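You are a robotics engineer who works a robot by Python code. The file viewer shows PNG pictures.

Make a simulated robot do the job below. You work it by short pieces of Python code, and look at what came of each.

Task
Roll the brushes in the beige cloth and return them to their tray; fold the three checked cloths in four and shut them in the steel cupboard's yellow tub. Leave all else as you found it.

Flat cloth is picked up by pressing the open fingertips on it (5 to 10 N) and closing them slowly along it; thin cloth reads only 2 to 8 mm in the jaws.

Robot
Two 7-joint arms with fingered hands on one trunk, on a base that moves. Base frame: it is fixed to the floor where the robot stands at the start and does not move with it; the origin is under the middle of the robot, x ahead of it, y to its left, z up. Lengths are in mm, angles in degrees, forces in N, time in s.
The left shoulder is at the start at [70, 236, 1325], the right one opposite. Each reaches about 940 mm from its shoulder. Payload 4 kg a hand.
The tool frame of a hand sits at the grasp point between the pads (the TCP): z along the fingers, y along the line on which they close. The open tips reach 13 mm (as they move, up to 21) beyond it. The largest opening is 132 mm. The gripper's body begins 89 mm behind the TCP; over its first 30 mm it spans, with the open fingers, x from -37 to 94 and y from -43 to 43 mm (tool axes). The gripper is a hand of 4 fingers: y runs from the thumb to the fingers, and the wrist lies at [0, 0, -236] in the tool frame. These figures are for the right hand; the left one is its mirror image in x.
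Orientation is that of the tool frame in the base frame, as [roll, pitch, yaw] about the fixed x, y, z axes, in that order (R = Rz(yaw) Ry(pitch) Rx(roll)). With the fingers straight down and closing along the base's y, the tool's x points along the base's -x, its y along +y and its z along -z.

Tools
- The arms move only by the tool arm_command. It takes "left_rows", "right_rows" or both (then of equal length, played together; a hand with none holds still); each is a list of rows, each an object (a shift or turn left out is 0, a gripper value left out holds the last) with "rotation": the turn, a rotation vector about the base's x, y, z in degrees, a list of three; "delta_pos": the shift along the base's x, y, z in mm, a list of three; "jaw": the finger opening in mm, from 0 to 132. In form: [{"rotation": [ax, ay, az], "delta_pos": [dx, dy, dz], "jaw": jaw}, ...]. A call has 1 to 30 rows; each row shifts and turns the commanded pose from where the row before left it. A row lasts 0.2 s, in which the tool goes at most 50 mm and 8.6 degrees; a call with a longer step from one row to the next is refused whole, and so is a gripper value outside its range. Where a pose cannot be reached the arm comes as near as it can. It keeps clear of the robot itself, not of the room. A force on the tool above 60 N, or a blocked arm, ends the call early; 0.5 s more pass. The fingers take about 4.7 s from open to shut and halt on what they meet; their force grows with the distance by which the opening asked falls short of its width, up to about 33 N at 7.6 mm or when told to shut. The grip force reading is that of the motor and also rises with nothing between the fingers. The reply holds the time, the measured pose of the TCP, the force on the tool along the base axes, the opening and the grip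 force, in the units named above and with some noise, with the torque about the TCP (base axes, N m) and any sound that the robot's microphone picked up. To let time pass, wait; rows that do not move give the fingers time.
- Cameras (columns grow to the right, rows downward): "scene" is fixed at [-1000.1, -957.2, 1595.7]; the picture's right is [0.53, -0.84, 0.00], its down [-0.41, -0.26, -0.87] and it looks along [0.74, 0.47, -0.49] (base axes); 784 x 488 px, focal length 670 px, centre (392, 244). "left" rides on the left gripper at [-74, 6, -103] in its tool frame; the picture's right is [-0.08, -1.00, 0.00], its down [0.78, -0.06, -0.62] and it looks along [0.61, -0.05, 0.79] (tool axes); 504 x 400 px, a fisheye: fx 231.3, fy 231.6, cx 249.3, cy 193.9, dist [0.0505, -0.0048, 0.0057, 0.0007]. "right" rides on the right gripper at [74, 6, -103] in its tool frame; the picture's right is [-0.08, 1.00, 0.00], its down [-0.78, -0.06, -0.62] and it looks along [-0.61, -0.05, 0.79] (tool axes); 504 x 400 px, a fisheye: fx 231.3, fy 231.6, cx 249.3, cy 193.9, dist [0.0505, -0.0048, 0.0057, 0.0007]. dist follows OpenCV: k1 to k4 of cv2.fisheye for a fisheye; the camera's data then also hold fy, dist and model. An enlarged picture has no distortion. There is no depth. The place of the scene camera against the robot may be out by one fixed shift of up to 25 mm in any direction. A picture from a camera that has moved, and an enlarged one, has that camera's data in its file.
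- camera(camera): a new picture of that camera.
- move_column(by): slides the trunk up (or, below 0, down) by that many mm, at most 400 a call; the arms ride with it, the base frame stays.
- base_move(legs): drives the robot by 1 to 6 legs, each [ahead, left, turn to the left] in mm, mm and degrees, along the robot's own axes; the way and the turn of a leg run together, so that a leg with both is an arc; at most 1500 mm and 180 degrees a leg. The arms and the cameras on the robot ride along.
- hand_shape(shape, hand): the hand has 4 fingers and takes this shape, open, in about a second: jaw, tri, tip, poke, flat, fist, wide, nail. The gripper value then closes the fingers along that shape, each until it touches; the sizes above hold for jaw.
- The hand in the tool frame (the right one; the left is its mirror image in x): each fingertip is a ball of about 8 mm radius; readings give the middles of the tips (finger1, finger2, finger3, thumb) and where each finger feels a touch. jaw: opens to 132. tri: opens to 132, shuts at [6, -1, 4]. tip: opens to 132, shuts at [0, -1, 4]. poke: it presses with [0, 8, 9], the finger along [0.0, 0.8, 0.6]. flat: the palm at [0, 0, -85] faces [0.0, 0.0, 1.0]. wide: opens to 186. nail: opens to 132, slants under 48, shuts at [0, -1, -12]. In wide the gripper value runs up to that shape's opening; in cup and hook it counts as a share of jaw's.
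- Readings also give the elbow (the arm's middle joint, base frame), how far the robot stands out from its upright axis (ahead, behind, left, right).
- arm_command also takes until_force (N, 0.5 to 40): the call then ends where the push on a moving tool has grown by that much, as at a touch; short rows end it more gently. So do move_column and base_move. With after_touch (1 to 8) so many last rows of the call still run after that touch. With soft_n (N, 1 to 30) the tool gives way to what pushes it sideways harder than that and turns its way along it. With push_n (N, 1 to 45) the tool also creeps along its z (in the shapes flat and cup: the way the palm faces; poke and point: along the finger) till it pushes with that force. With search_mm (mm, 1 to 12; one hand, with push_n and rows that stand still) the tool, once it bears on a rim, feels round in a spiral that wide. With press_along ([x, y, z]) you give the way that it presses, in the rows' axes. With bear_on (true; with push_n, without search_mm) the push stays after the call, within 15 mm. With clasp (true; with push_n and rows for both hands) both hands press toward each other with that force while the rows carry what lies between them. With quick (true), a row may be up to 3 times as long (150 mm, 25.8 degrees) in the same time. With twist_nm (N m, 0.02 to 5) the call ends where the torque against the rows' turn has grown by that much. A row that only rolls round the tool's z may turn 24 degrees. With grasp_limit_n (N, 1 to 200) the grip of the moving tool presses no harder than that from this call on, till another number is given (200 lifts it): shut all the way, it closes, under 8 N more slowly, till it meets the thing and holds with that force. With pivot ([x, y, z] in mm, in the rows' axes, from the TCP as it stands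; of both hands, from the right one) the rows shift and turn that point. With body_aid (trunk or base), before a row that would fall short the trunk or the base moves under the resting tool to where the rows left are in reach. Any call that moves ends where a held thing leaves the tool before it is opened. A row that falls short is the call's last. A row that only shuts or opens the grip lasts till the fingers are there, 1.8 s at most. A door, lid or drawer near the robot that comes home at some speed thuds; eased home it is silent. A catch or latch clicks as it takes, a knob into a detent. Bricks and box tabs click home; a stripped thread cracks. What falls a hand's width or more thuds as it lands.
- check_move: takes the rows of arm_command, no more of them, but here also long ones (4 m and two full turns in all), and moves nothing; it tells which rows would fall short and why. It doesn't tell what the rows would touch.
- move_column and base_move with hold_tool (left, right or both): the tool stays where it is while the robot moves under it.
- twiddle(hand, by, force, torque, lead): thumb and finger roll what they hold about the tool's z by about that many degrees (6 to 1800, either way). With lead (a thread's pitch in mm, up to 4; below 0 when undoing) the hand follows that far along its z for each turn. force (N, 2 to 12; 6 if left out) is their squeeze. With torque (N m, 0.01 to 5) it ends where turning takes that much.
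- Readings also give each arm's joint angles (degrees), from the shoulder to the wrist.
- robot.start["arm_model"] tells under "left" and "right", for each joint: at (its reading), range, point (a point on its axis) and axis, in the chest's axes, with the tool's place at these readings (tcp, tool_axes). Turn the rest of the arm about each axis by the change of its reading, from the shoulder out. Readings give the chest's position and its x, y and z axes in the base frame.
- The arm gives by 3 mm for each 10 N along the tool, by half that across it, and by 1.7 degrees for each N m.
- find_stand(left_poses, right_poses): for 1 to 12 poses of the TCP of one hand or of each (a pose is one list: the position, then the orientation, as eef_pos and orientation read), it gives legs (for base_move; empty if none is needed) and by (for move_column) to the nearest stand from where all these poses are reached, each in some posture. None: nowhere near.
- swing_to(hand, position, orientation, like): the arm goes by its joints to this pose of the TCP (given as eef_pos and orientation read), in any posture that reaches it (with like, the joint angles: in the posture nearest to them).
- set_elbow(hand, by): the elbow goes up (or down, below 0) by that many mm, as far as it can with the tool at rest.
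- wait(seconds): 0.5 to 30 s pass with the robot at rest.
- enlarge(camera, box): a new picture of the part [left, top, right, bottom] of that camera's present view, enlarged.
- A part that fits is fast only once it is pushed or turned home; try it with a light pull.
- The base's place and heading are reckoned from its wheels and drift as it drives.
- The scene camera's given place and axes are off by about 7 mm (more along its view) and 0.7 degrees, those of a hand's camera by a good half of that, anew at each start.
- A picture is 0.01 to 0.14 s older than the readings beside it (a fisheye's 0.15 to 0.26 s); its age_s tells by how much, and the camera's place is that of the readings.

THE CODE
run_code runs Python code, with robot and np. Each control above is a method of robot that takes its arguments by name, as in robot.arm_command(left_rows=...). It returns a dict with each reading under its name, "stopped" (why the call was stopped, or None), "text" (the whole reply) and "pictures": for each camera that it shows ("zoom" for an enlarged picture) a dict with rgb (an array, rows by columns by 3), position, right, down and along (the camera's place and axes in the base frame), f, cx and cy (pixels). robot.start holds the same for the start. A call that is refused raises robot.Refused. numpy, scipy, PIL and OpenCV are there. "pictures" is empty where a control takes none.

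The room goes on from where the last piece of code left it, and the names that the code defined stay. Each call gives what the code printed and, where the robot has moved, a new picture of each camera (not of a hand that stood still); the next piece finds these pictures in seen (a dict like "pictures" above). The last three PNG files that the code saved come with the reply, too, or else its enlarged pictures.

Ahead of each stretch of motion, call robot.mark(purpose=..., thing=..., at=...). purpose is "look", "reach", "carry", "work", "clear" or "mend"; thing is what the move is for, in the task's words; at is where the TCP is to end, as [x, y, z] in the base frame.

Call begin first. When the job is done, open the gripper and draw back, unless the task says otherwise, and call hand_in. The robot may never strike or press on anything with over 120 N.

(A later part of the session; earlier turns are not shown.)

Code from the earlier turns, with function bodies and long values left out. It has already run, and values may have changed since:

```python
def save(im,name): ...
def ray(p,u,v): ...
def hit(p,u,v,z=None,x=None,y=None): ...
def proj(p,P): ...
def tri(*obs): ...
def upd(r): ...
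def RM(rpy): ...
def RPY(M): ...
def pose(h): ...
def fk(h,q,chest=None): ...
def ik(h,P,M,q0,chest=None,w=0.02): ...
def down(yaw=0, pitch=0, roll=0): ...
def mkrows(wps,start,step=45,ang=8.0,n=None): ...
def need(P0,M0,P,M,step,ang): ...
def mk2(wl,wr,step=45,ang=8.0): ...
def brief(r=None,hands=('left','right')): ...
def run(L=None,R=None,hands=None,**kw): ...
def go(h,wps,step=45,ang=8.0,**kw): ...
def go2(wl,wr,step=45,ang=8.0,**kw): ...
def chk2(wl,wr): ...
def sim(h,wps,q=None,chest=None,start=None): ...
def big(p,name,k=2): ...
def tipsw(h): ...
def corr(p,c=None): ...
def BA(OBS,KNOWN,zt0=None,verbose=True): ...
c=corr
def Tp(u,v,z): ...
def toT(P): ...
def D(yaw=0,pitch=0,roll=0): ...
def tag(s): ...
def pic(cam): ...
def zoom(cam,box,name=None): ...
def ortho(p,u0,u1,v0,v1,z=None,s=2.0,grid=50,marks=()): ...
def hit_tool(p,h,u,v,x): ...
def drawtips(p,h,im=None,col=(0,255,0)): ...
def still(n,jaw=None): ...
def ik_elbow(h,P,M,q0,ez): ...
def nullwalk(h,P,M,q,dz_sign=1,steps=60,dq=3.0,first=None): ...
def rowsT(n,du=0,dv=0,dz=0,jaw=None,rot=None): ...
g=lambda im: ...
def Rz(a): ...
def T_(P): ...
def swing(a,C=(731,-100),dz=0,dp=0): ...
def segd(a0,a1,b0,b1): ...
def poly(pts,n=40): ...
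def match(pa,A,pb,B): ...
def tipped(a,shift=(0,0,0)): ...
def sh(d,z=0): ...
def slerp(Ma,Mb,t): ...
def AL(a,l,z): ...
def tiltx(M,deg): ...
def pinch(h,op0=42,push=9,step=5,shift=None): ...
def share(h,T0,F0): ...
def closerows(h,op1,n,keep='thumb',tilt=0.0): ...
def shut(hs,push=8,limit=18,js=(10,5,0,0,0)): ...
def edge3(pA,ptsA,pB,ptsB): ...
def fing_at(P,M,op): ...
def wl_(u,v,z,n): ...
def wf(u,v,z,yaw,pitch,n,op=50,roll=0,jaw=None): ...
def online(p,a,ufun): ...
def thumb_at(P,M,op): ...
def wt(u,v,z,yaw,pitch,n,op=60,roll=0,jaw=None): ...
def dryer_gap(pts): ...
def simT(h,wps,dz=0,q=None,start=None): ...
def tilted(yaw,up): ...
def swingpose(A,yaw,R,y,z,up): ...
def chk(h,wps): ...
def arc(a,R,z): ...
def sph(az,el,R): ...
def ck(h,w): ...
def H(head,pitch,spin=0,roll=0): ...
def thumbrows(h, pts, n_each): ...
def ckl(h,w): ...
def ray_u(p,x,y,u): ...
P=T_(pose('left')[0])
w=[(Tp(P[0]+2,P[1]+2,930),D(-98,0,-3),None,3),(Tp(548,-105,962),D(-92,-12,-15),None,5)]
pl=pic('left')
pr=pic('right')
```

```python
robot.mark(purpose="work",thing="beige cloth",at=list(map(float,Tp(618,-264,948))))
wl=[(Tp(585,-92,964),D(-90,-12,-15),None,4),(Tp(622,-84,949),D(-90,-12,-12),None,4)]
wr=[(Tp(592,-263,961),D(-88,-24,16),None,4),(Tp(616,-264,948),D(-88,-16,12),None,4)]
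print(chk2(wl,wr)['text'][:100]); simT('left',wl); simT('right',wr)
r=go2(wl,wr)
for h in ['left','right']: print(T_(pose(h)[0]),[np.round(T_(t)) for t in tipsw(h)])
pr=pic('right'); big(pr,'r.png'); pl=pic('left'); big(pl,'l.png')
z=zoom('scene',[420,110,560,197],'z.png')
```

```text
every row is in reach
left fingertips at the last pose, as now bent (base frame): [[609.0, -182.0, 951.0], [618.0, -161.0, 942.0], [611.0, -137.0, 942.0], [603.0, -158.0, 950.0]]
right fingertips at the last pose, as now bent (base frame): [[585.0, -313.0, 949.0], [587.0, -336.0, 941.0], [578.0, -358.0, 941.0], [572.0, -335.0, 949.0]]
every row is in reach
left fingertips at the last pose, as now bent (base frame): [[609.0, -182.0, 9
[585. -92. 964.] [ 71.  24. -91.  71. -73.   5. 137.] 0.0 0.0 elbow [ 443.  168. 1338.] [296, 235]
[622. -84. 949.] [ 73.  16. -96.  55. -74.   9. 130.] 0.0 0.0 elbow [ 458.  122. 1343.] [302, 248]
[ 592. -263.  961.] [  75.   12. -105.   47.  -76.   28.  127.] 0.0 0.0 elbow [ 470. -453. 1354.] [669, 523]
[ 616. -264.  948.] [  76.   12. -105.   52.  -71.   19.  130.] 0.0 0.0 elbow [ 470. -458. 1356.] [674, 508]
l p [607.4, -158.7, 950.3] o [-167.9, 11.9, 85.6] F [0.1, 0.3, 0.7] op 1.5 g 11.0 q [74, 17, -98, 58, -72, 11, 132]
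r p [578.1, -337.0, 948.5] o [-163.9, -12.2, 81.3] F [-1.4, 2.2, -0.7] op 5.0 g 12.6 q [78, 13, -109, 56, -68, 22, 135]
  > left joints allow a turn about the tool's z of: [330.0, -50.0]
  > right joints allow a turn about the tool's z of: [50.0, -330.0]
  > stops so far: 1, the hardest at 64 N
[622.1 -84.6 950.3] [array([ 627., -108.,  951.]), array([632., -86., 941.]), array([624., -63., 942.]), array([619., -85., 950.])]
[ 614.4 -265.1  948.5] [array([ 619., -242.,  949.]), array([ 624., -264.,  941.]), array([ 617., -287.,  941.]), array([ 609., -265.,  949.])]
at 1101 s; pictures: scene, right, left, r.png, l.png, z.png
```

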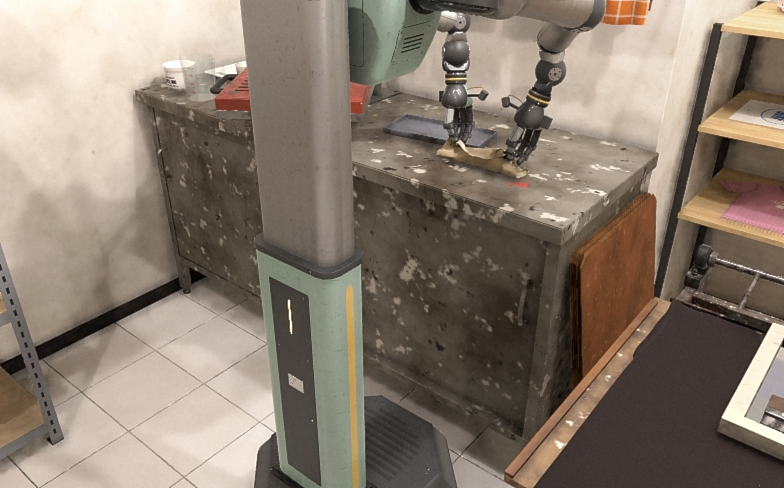

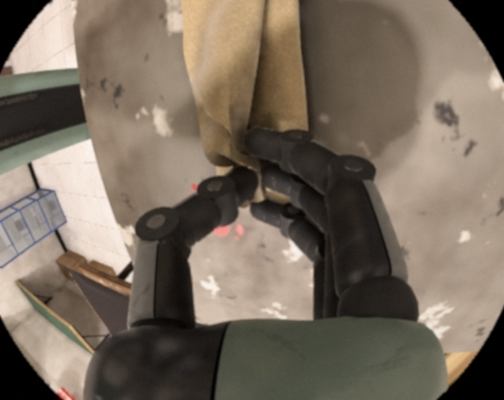

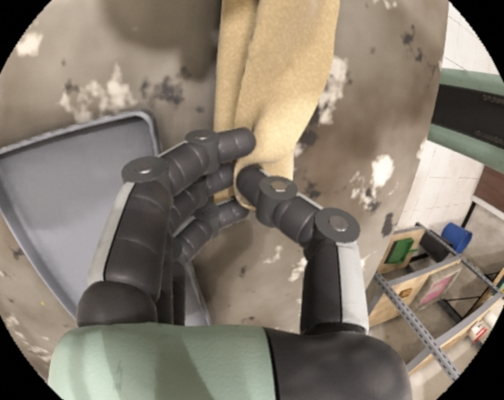

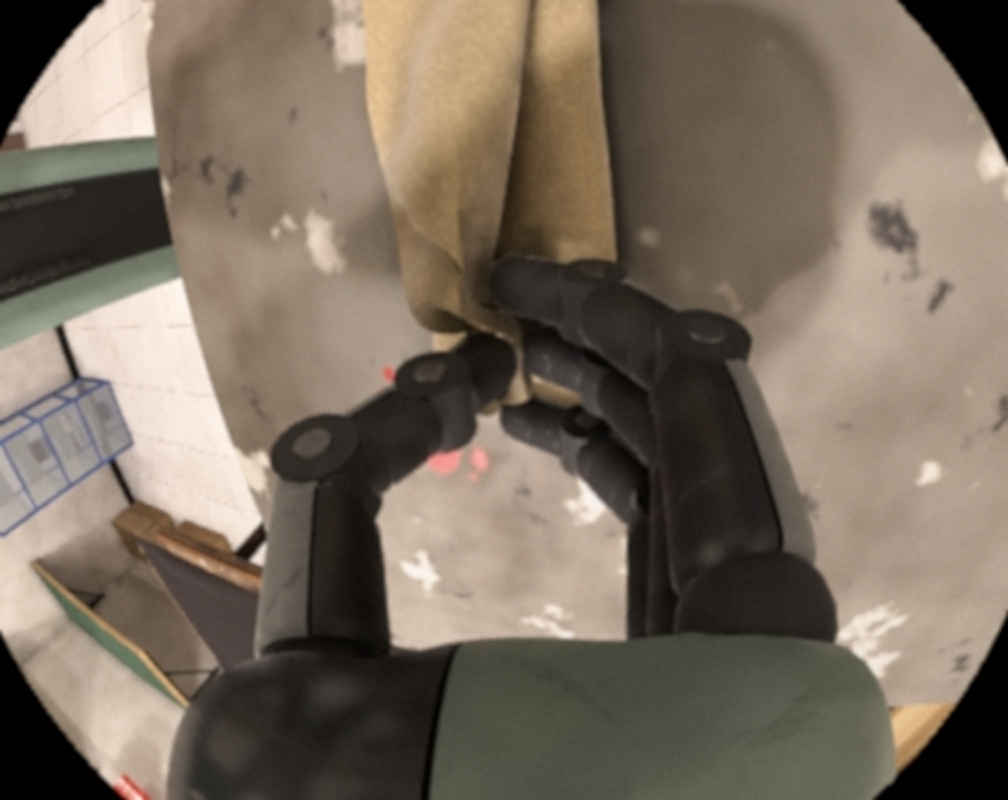

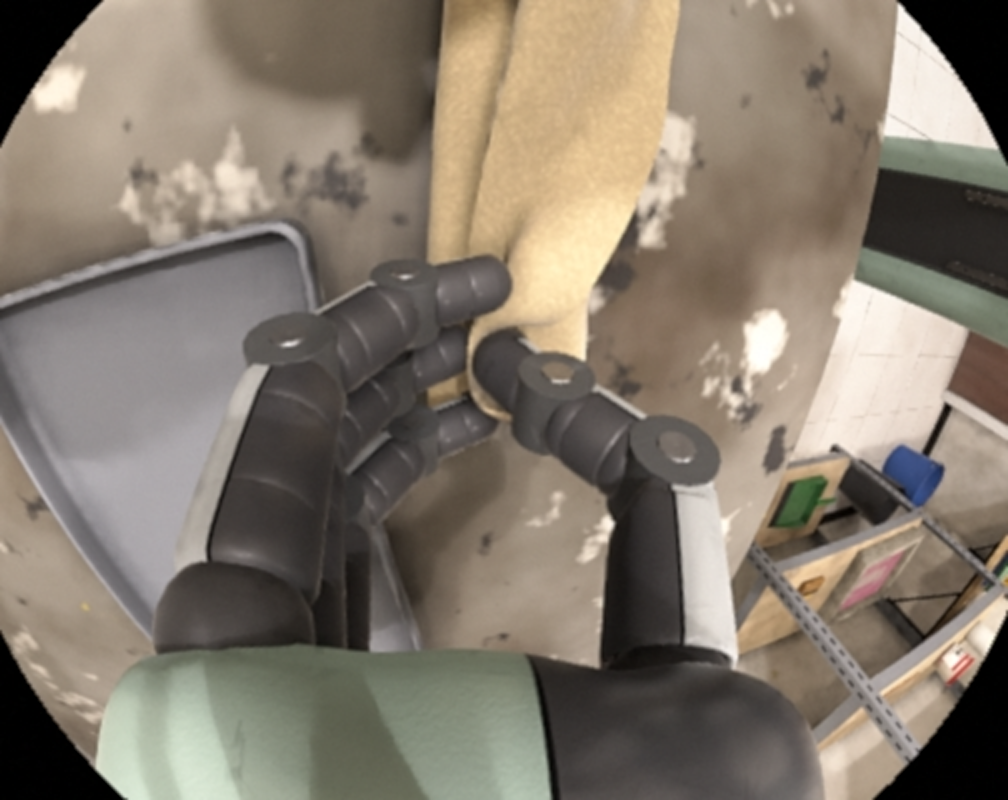

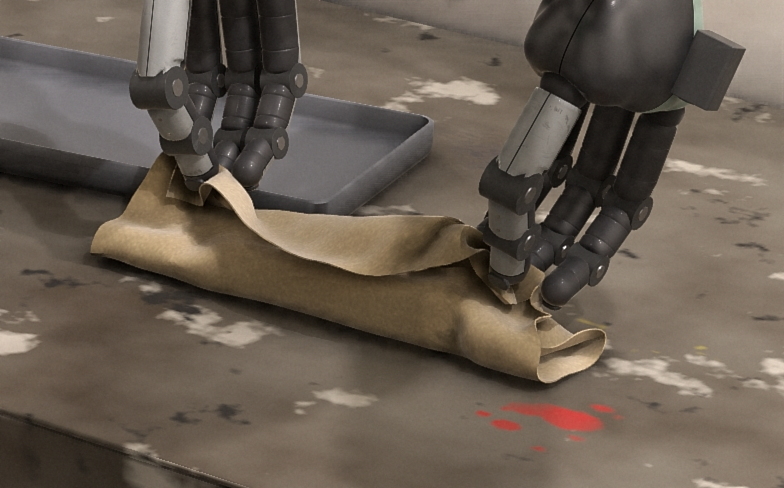

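```python
wl=[(Tp(634,-80,946),D(-90,-12,-12),None,2)]
wr=[(Tp(624,-267,944),D(-88,-14,12),None,2)]
r=go2(wl,wr)
robot.mark(purpose="reach",thing="beige cloth",at=list(map(float,Tp(575,-235,960))))
w=[(Tp(624,-267,945),D(-88,-14,12),22,4),(Tp(620,-270,985),D(-88,-5,12),34,3),(Tp(560,-255,1000),D(-88,22,10),40,4)]
print(ck('right',w)); simT('right',w)
r=go('right',w)
pr=pic('right'); big(pr,'r.png'); pl=pic('left'); big(pl,'l.png')
z=zoom('scene',[420,110,560,197],'z.png')
```

```text
l p [620.4, -155.6, 946.4] o [-167.8, 11.9, 85.6] F [0.0, -0.3, 0.5] op 1.5 g 11.0 q [74, 14, -100, 52, -72, 13, 129]
r p [587.2, -339.2, 944.4] o [-166.2, -12.0, 82.4] F [-1.5, 2.3, -0.6] op 5.0 g 12.3 q [78, 13, -109, 56, -66, 20, 134]
  > left joints allow a turn about the tool's z of: [330.0, -50.0]
  > right joints allow a turn about the tool's z of: [50.0, -330.0]
  > stops so far: 1, the hardest at 64 N
every row is in reach
[ 624. -267.  945.] [  78.   13. -110.   55.  -66.   21.  134.] 0.0 0.0 elbow [ 472. -464. 1365.] [684, 511]
[ 620. -270.  985.] [  81.   24. -105.   77.  -63.    7.  142.] 0.0 0.0 elbow [ 463. -527. 1391.] [740, 513]
[ 560. -255. 1000.] [  80.   34. -108.  114.  -54.  -36.  157.] 0.0 0.0 elbow [ 436. -583. 1384.] [763, 468]
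r p [525.2, -320.3, 1000.5] o [157.4, -8.4, 88.8] F [-1.3, 1.2, 0.2] op 39.0 g 0.1 q [79, 34, -108, 114, -54, -36, 157]
  > right joints allow a turn about the tool's z of: [20.0, -340.0]
  > stops so far: 1, the hardest at 64 N
at 1105 s; pictures: scene, right, left, r.png, l.png, z.png
```

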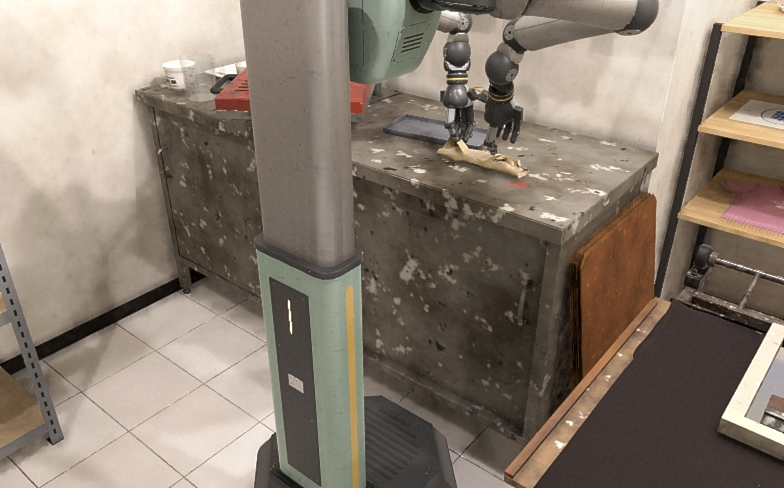

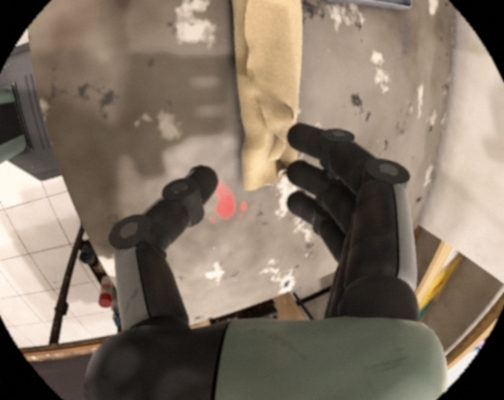

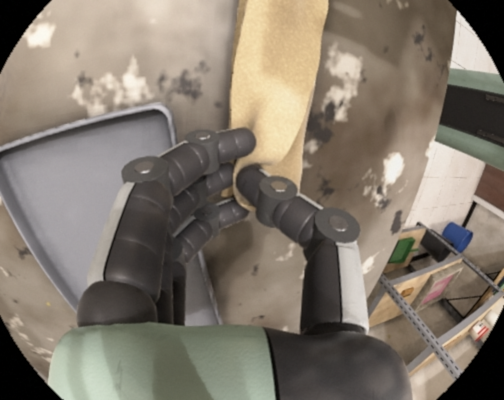

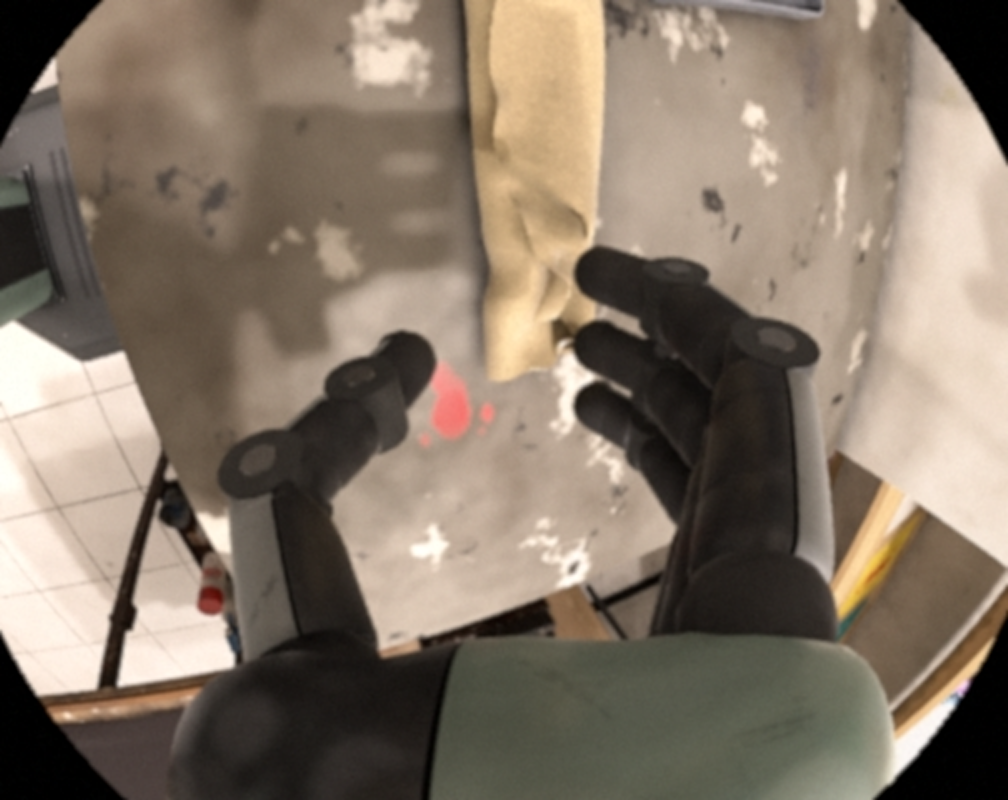

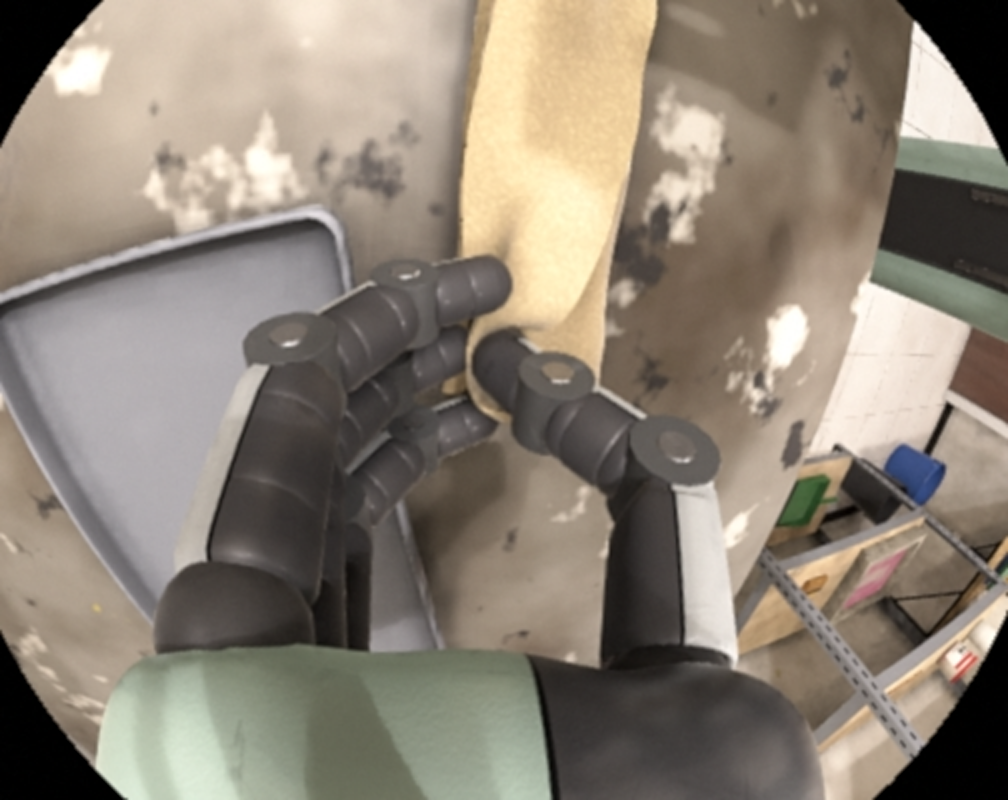

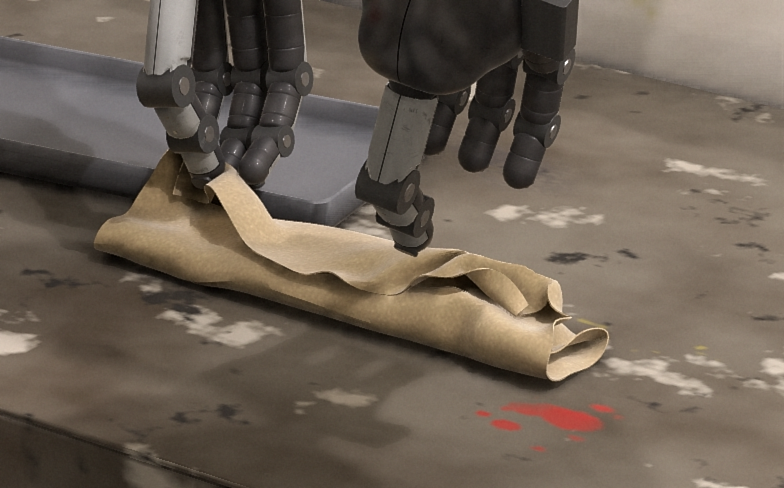

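```python
z=zoom('scene',[450,135,535,188],'z.png')
zr=zoom('right',[180,0,370,200],'zr.png')
```

```text
at 1105 s; pictures: z.png, zr.png
```

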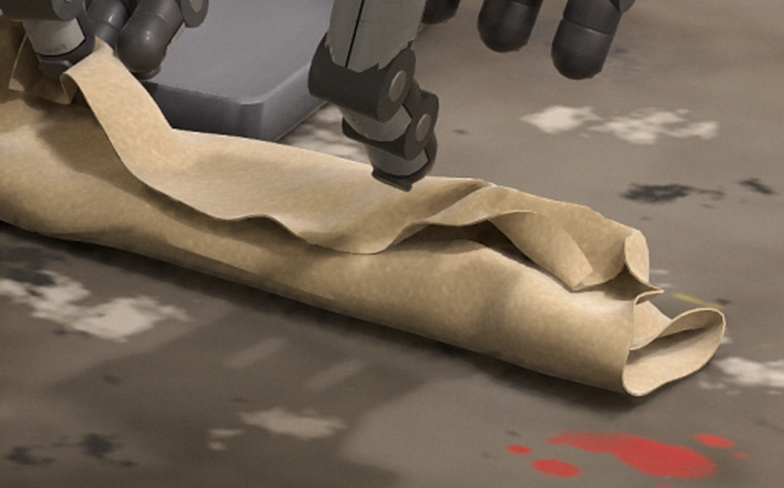

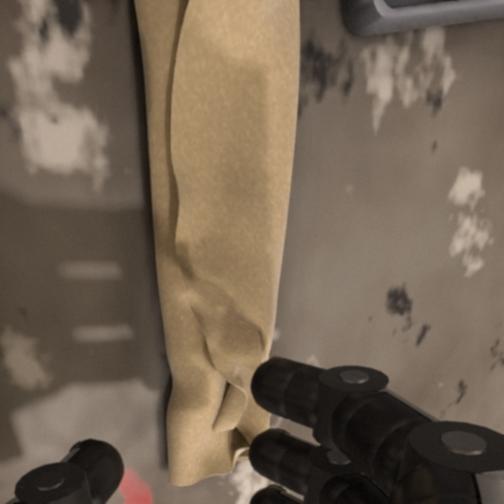

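```python
hem=[(68,72),(100,120),(130,170),(175,200),(220,218),(270,217),(310,245),(375,252),(425,224),(465,225),(490,218),(530,210)]
edge3(zr,[(186,5),(175,70),(170,140),(179,205),(177,245),(192,280),(192,308),(208,350),(218,372),(245,392)],z,hem)
print('corner',T_(tri((c(zr),214,431),(c(z),573,290))[0]))
print('near side');
for p in [(134,0),(146,120),(155,240),(165,340),(168,420),(170,482)]: print(p,T_(hit(c(zr),*p,z=912)))
print('far side')
for p in [(300,10),(297,130),(285,230),(273,340)]: print(p,T_(hit(c(zr),*p,z=930)),T_(hit(c(zr),*p,z=915)))
edge3(zr,[(300,10),(297,130),(285,230),(273,340)],z,[(170,128),(280,145),(370,165),(490,183),(560,200),(640,232)])
print('ends',T_(hit(c(z),628,392,z=905)),T_(hit(c(z),722,335,z=908)))
```

```text
(186, 5) [ 589.9 -130.1  940.7] [0.2, 0.2]
(175, 70) [ 589.6 -142.   930.7] [0.1, 0.1]
(170, 140) [ 587.8 -159.5  927.3] [0.2, 0.2]
(179, 205) [ 590.3 -179.4  927.6] [0.0, 0.0]
(177, 245) [ 588.4 -192.7  928.7] [0.0, 0.0]
(192, 280) [ 596.9 -205.6  922.9] [0.0, 0.0]
(192, 308) [ 595.4 -216.3  925.2] [0.2, 0.2]
(208, 350) [ 597.8 -232.8  936.6] [0.1, 0.1]
(218, 372) [ 601.8 -242.4  938. ] [0.0, 0.0]
(245, 392) [ 614.4 -252.4  940.2] [0.1, 0.1]
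corner [ 607.5 -276.3  924.3]
near side
(134, 0) [ 582.8 -118.9  912. ]
(146, 120) [ 584.4 -150.7  912. ]
(155, 240) [ 585.1 -189.9  912. ]
(165, 340) [ 586.8 -230.5  912. ]
(168, 420) [ 585.9 -269.6  912. ]
(170, 482) [ 584.9 -305.   912. ]
far side
(300, 10) [ 638.1 -122.6  930. ] [ 648.1 -116.1  915. ]
(297, 130) [ 640.1 -155.3  930. ] [ 650.4 -151.6  915. ]
(285, 230) [ 637.5 -188.6  930. ] [ 647.5 -187.6  915. ]
(273, 340) [ 634.6 -232.9  930. ] [ 644.4 -235.6  915. ]
(300, 10) [ 641.1 -120.5  925.4] [0.1, 0.1]
(297, 130) [ 640.5 -155.1  929.4] [0.1, 0.1]
(285, 230) [ 635.1 -188.8  933.5] [0.1, 0.1]
(273, 340) [ 627.3 -230.7  941. ] [0.1, 0.1]
ends [ 596.4 -304.3  905. ] [ 643.3 -307.8  908. ]
at 1105 s; pictures: none, as the robot has not moved
```

```python
w=[wt(566,-237,945,-88,30,4,op=40,roll=12),wt(578,-237,930,-88,30,2,op=40,roll=12),wt(603,-237,930.5,-88,30,4,op=40,roll=12),wt(612,-236,940,-88,26,2,op=40,roll=14)]
print(ck('right',w)); simT('right',w)
r=go('right',w)
print([np.round(T_(t),1) for t in tipsw('right')])
pr=pic('right'); big(pr,'r.png'); pl=pic('left'); big(pl,'l.png')
z=zoom('scene',[440,120,550,188],'z.png')
```

```text
every row is in reach
[ 589.4 -236.9  963.5] [  75.   32. -113.  107.  -36.  -44.  143.] 0.0 0.0 elbow [ 432. -574. 1355.] [756, 442]
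[ 601.4 -236.9  948.5] [  74.   31. -114.  104.  -33.  -42.  140.] 0.0 0.0 elbow [ 433. -568. 1349.] [753, 438]
[ 626.4 -236.9  949. ] [  74.   30. -113.   99.  -33.  -39.  139.] 0.0 0.0 elbow [ 437. -562. 1352.] [750, 439]
[ 636.6 -236.   956.8] [  76.   30. -111.   97.  -36.  -31.  139.] 0.0 0.0 elbow [ 439. -563. 1360.] [753, 451]
r p [603.8, -311.2, 956.7] o [153.0, -12.0, 91.1] F [-1.2, 1.2, 0.0] op 39.0 g 0.0 q [75, 31, -110, 97, -36, -31, 139]
  > right joints allow a turn about the tool's z of: [160.0, -330.0]
  > stops so far: 1, the hardest at 64 N
[array([ 660.7, -211.7,  968.8]), array([ 664.3, -234.9,  965.4]), array([ 666.8, -256.5,  960.8]), array([ 611.3, -236.2,  939.5])]
at 1108 s; pictures: scene, right, r.png, l.png, z.png
```

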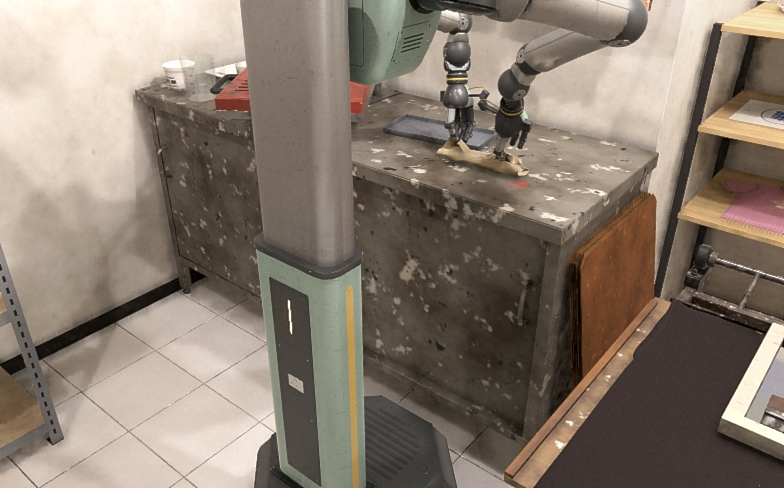

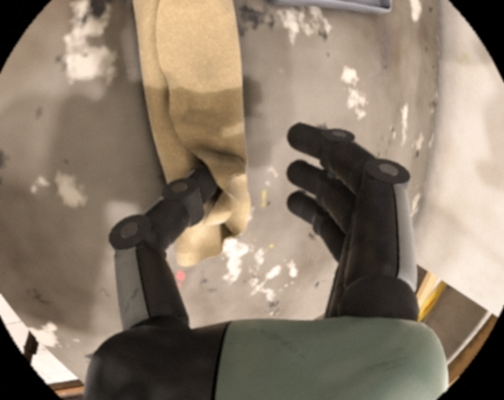

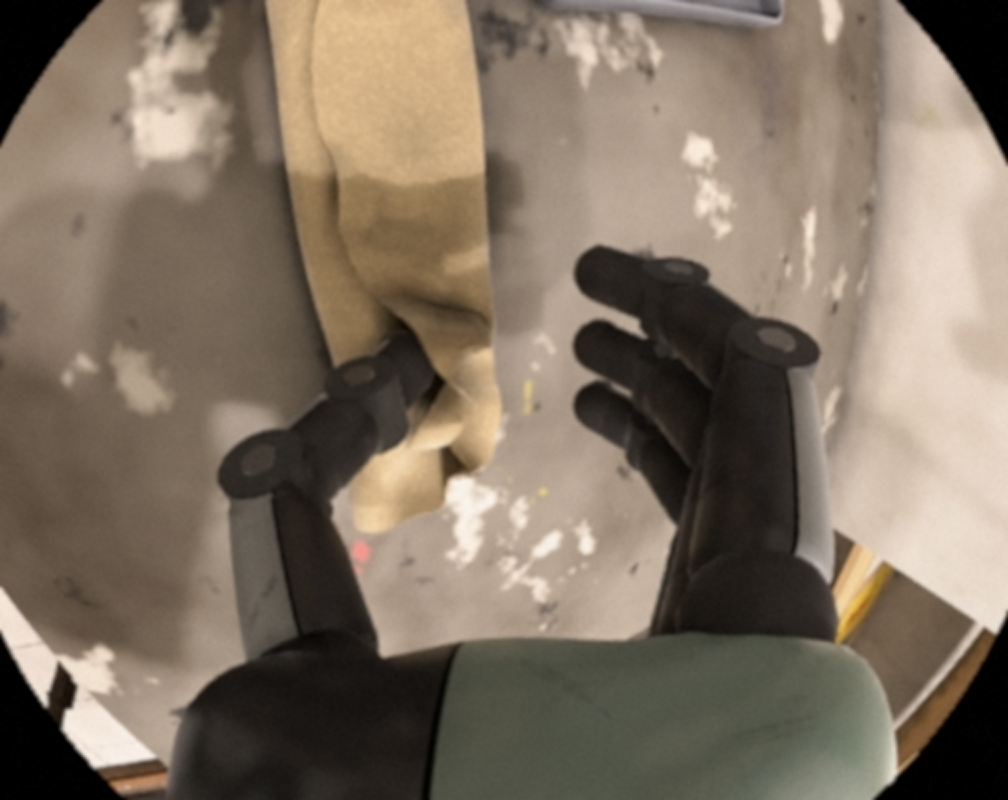

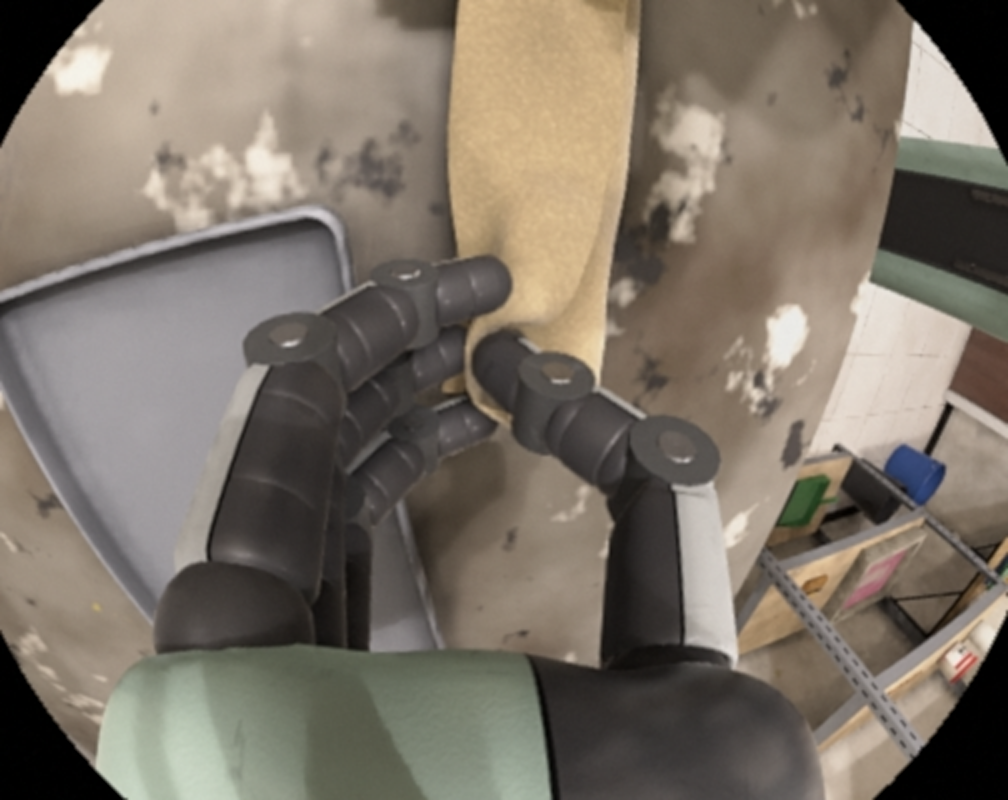

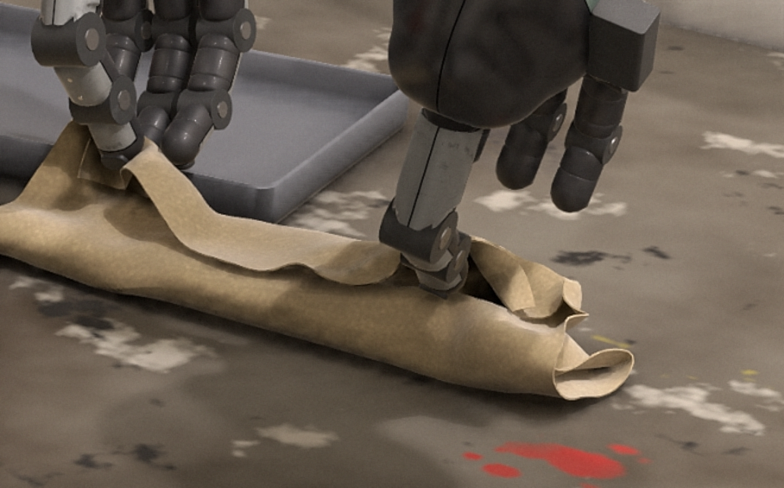

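```python
w=[]
a=np.array([612,-236,940,-88,26,14,40.]); b=np.array([620,-232,938,-88,28,12,0.])
for i in range(1,9):
    x=a+(b-a)*i/8
    w.append(wt(x[0],x[1],x[2],x[3],x[4],1,op=x[6],roll=x[5],jaw=x[6]))
print(ck('right',w))
rows=mkrows(w,pose('right'))+still(2,0)
r=run(R=rows,grasp_limit_n=10)
print(T_(pose('right')[0]),[np.round(T_(t),1) for t in tipsw('right')])
pr=pic('right'); big(pr,'r.png'); pl=pic('left'); big(pl,'l.png')
z=zoom('scene',[440,120,550,188],'z.png')
```

```text
every row is in reach
r p [594.0, -304.9, 946.0] o [151.2, -9.5, 90.5] F [-0.9, 1.3, 0.2] op 0.0 g 5.1 q [74, 28, -112, 98, -36, -37, 141]
  > right joints allow a turn about the tool's z of: [170.0, -340.0]
  > stops so far: 1, the hardest at 64 N
[ 626.3 -231.3  946. ] [array([ 627.3, -207.8,  945.7]), array([ 634.8, -229.9,  941.7]), array([ 631.5, -253.1,  937.9]), array([ 618.8, -231.5,  936.4])]
at 1112 s; pictures: scene, right, r.png, l.png, z.png
```

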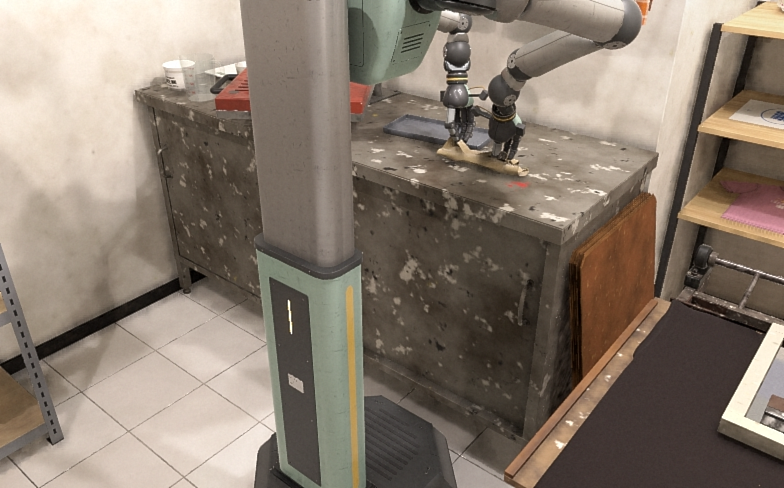

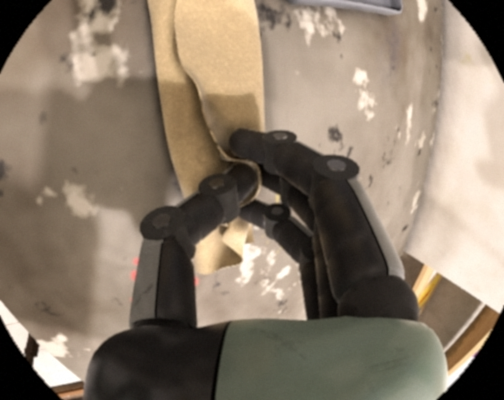

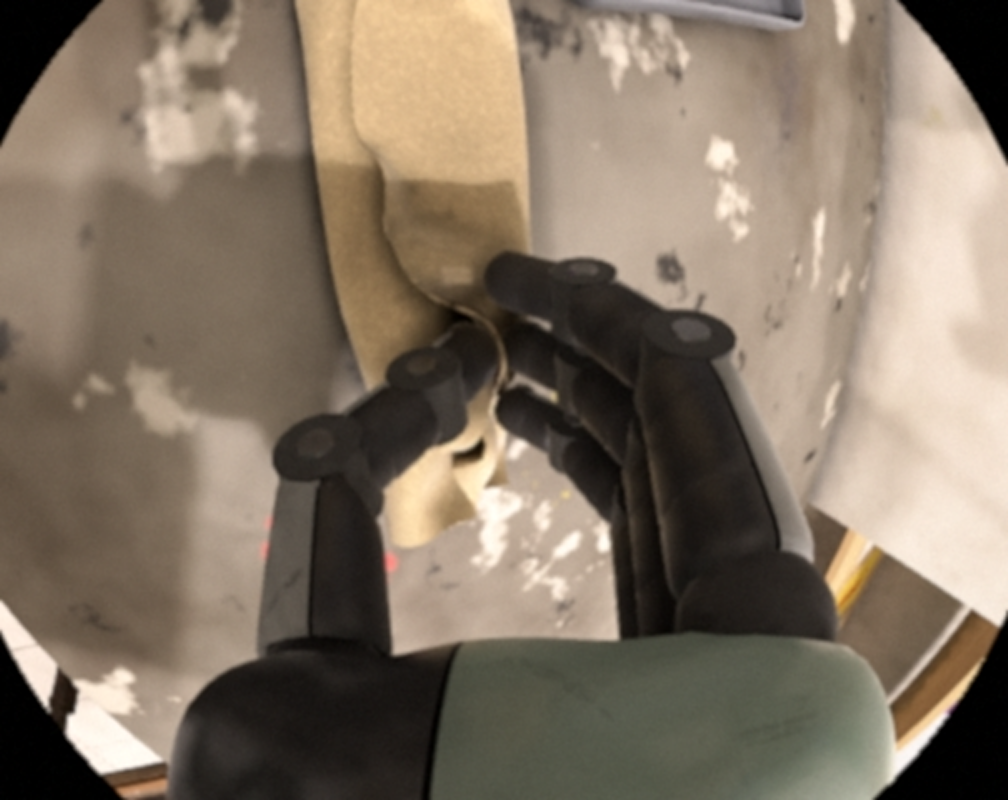

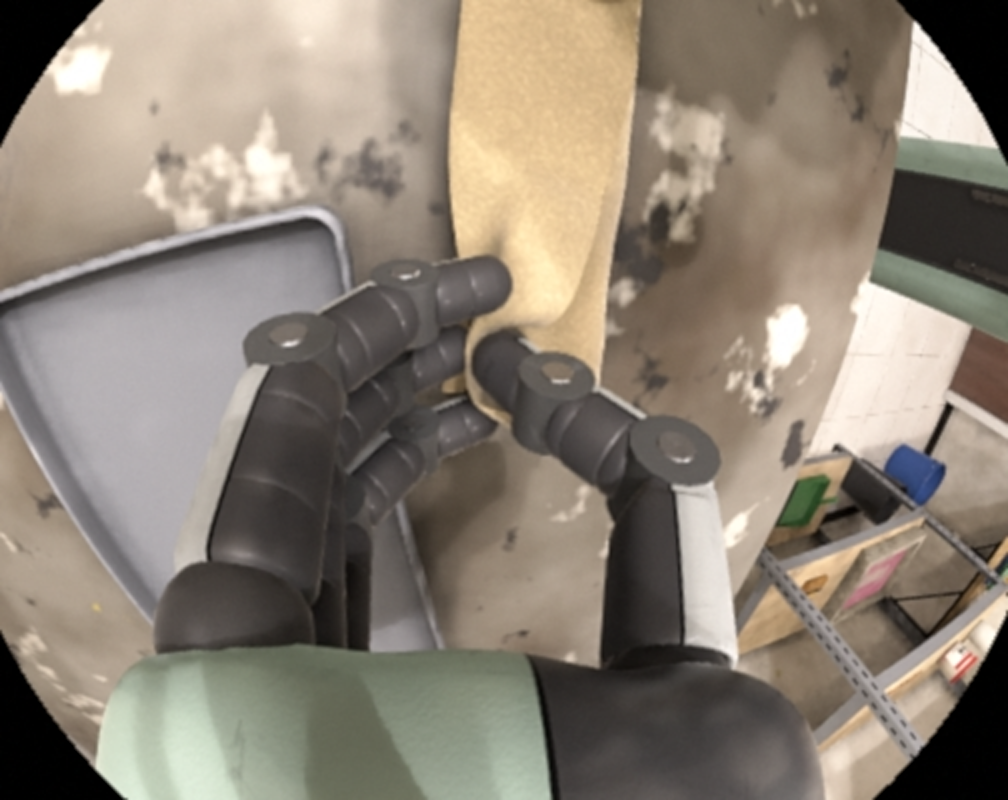

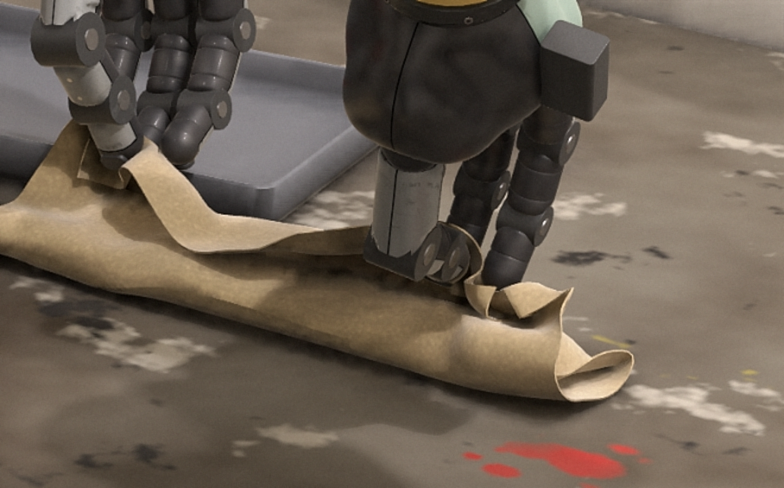

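```python
robot.mark(purpose="work",thing="beige cloth",at=list(map(float,Tp(662,-236,962))))
wl=[(Tp(634,-80,947),D(-90,-12,-12),22,4),(Tp(630,-74,985),D(-90,-4,-14),34,3),(Tp(590,-70,1005),D(-90,18,-16),40,5)]
P=T_(pose('right')[0])
wr=[(Tp(630,-232,956),D(-88,26,12),0,4),(Tp(642,-234,968),D(-88,16,14),0,3),(Tp(662,-237,960),D(-88,0,14),0,5)]
print(chk2(wl,wr)['text'][:100]); simT('left',wl); simT('right',wr)
r=go2(wl,wr)
for h in ['left','right']: print(T_(pose(h)[0]),[np.round(T_(t)) for t in tipsw(h)])
pr=pic('right'); big(pr,'r.png'); pl=pic('left'); big(pl,'l.png')
z=zoom('scene',[430,115,550,190],'z.png')
```

```text
every row is in reach
left fingertips at the last pose, as now bent (base frame): [[577.0, -163.0, 1009.0], [590.0, -143.0, 1002.0], [585.0, -119.0, 996.0], [574.0, -140.0, 1002.0]]
right fingertips at the last pose, as now bent (base frame): [[628.0, -292.0, 962.0], [637.0, -314.0, 952.0], [622.0, -337.0, 951.0], [622.0, -314.0, 956.0]]
every row is in reach
left fingertips at the last pose, as now bent (base frame): [[577.0, -163.0, 1
[634. -80. 947.] [  74.   14. -100.   50.  -72.   14.  128.] 0.0 0.0 elbow [ 462.  109. 1350.] [310, 254]
[630. -74. 985.] [ 76.  26. -95.  73. -68.   3. 136.] 0.0 0.0 elbow [ 446.  181. 1365.] [322, 255]
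[ 590.  -70. 1005.] [ 71.  43. -95. 108. -52. -25. 141.] 0.0 0.0 elbow [ 389.  272. 1358.] [315, 224]
[ 630. -232.  956.] [  76.   29. -111.   97.  -39.  -33.  143.] 0.0 0.0 elbow [ 444. -554. 1359.] [747, 439]
[ 642. -234.  968.] [  78.   27. -107.   90.  -46.  -17.  144.] 0.0 0.0 elbow [ 450. -547. 1373.] [747, 463]
[ 662. -237.  960.] [  79.   18. -107.   66.  -57.    7.  139.] 0.0 0.0 elbow [ 469. -490. 1375.] [709, 490]
l p [576.2, -138.9, 1005.4] o [161.8, 14.9, 78.3] F [-0.2, 0.3, 0.2] op 39.8 g 0.1 q [72, 43, -95, 108, -53, -25, 141]
r p [629.0, -315.4, 960.3] o [179.2, -13.9, 85.5] F [-1.3, 2.0, -0.3] op 0.0 g 10.8 q [79, 18, -106, 67, -57, 6, 139]
  > left joints allow a turn about the tool's z of: [330.0, -40.0]
  > right joints allow a turn about the tool's z of: [50.0, -340.0]
  > stops so far: 1, the hardest at 64 N
[ 588.7  -68.7 1005.4] [array([ 615.,  -93., 1015.]), array([ 617.,  -70., 1009.]), array([ 618.,  -48., 1003.]), array([562., -70., 993.])]
[ 662.3 -237.5  960.3] [array([ 658., -214.,  963.]), array([ 671., -235.,  953.]), array([ 658., -260.,  951.]), array([ 657., -237.,  957.])]
at 1115 s; pictures: scene, right, left, r.png, l.png, z.png
```

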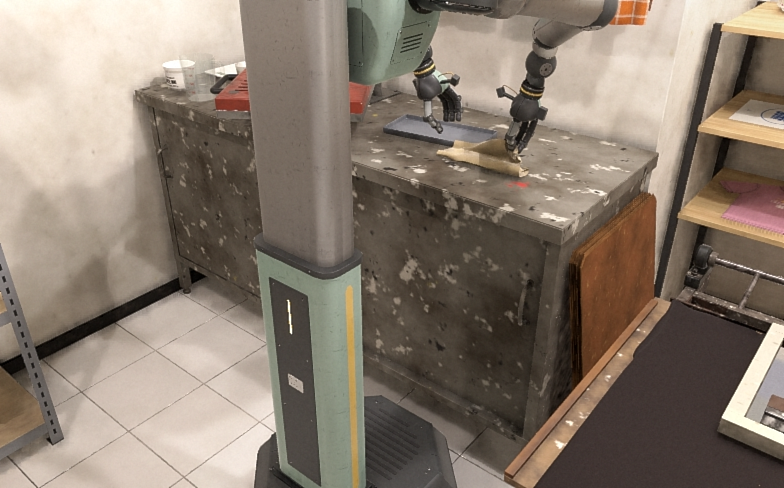

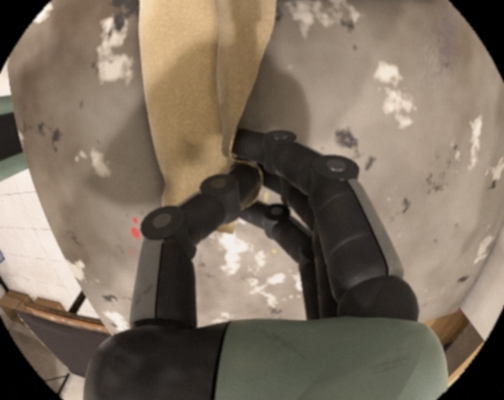

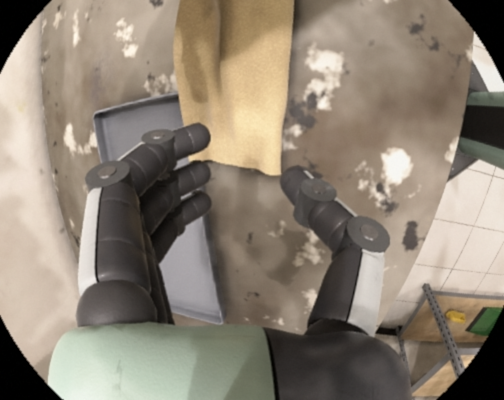

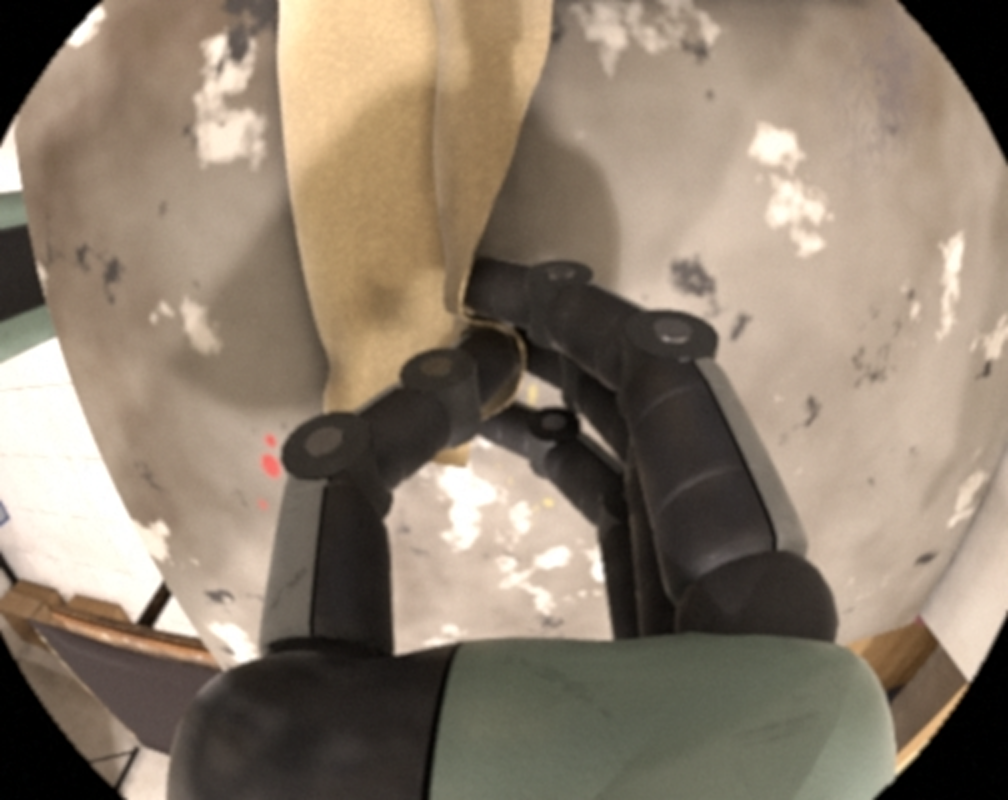

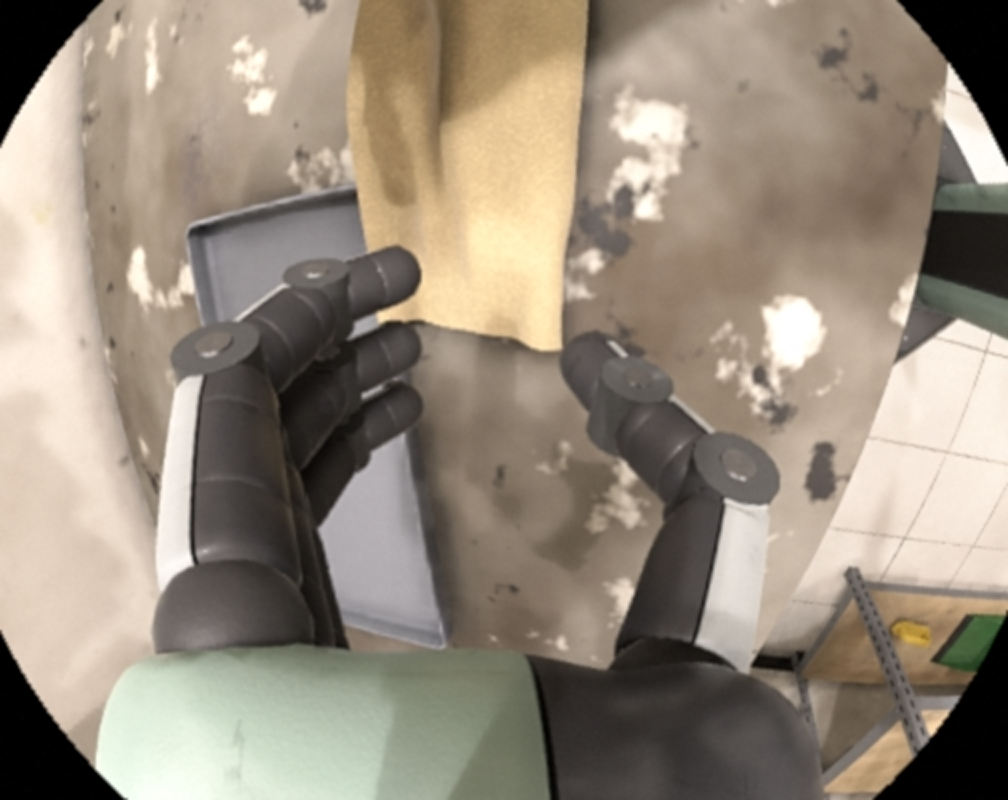

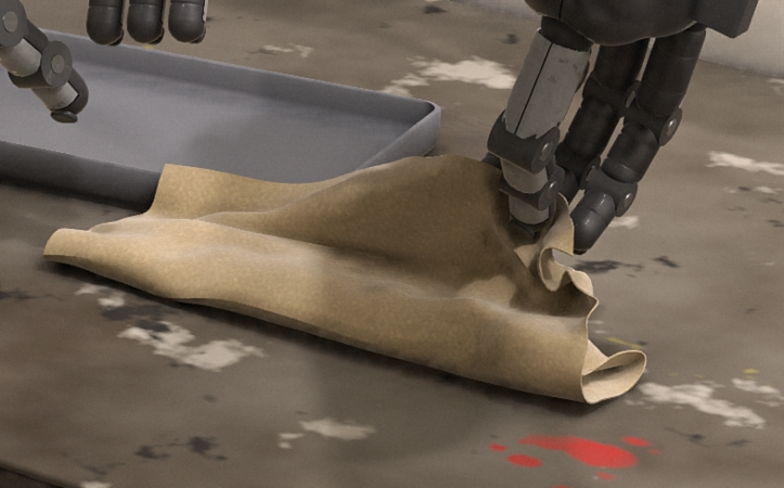

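```python
w=[(Tp(676,-242,948),D(-88,-6,10),None,3),(Tp(683,-243,930),D(-88,-10,6),None,3)]
print(ck('right',w)); simT('right',w)
r=go('right',w)
print([np.round(T_(t),1) for t in tipsw('right')])
pr=pic('right'); big(pr,'r.png'); pl=pic('left'); big(pl,'l.png')
z=zoom('scene',[430,115,550,190],'z.png')
```

```text
every row is in reach
[ 676. -242.  948.] [  79.    6. -112.   46.  -63.   18.  133.] 0.1 0.0 elbow [ 475. -422. 1369.] [649, 493]
[ 683. -243.  930.] [  77.   -9. -135.   24.  -59.   42.  135.] 0.4 0.1 elbow [ 461. -339. 1348.] [567, 484]
r p [650.6, -322.9, 928.8] o [-170.1, -6.0, 83.7] F [-1.3, 1.7, -0.5] op 0.0 g 10.0 q [74, -12, -138, 16, -60, 46, 133]
  > right joints allow a turn about the tool's z of: [40.0, -320.0]
  > stops so far: 1, the hardest at 64 N
[array([ 680.5, -219. ,  928.9]), array([ 692. , -240.9,  920. ]), array([ 678.7, -265.3,  924. ]), array([ 678.6, -242.4,  926.8])]
at 1117 s; pictures: scene, right, r.png, l.png, z.png
```

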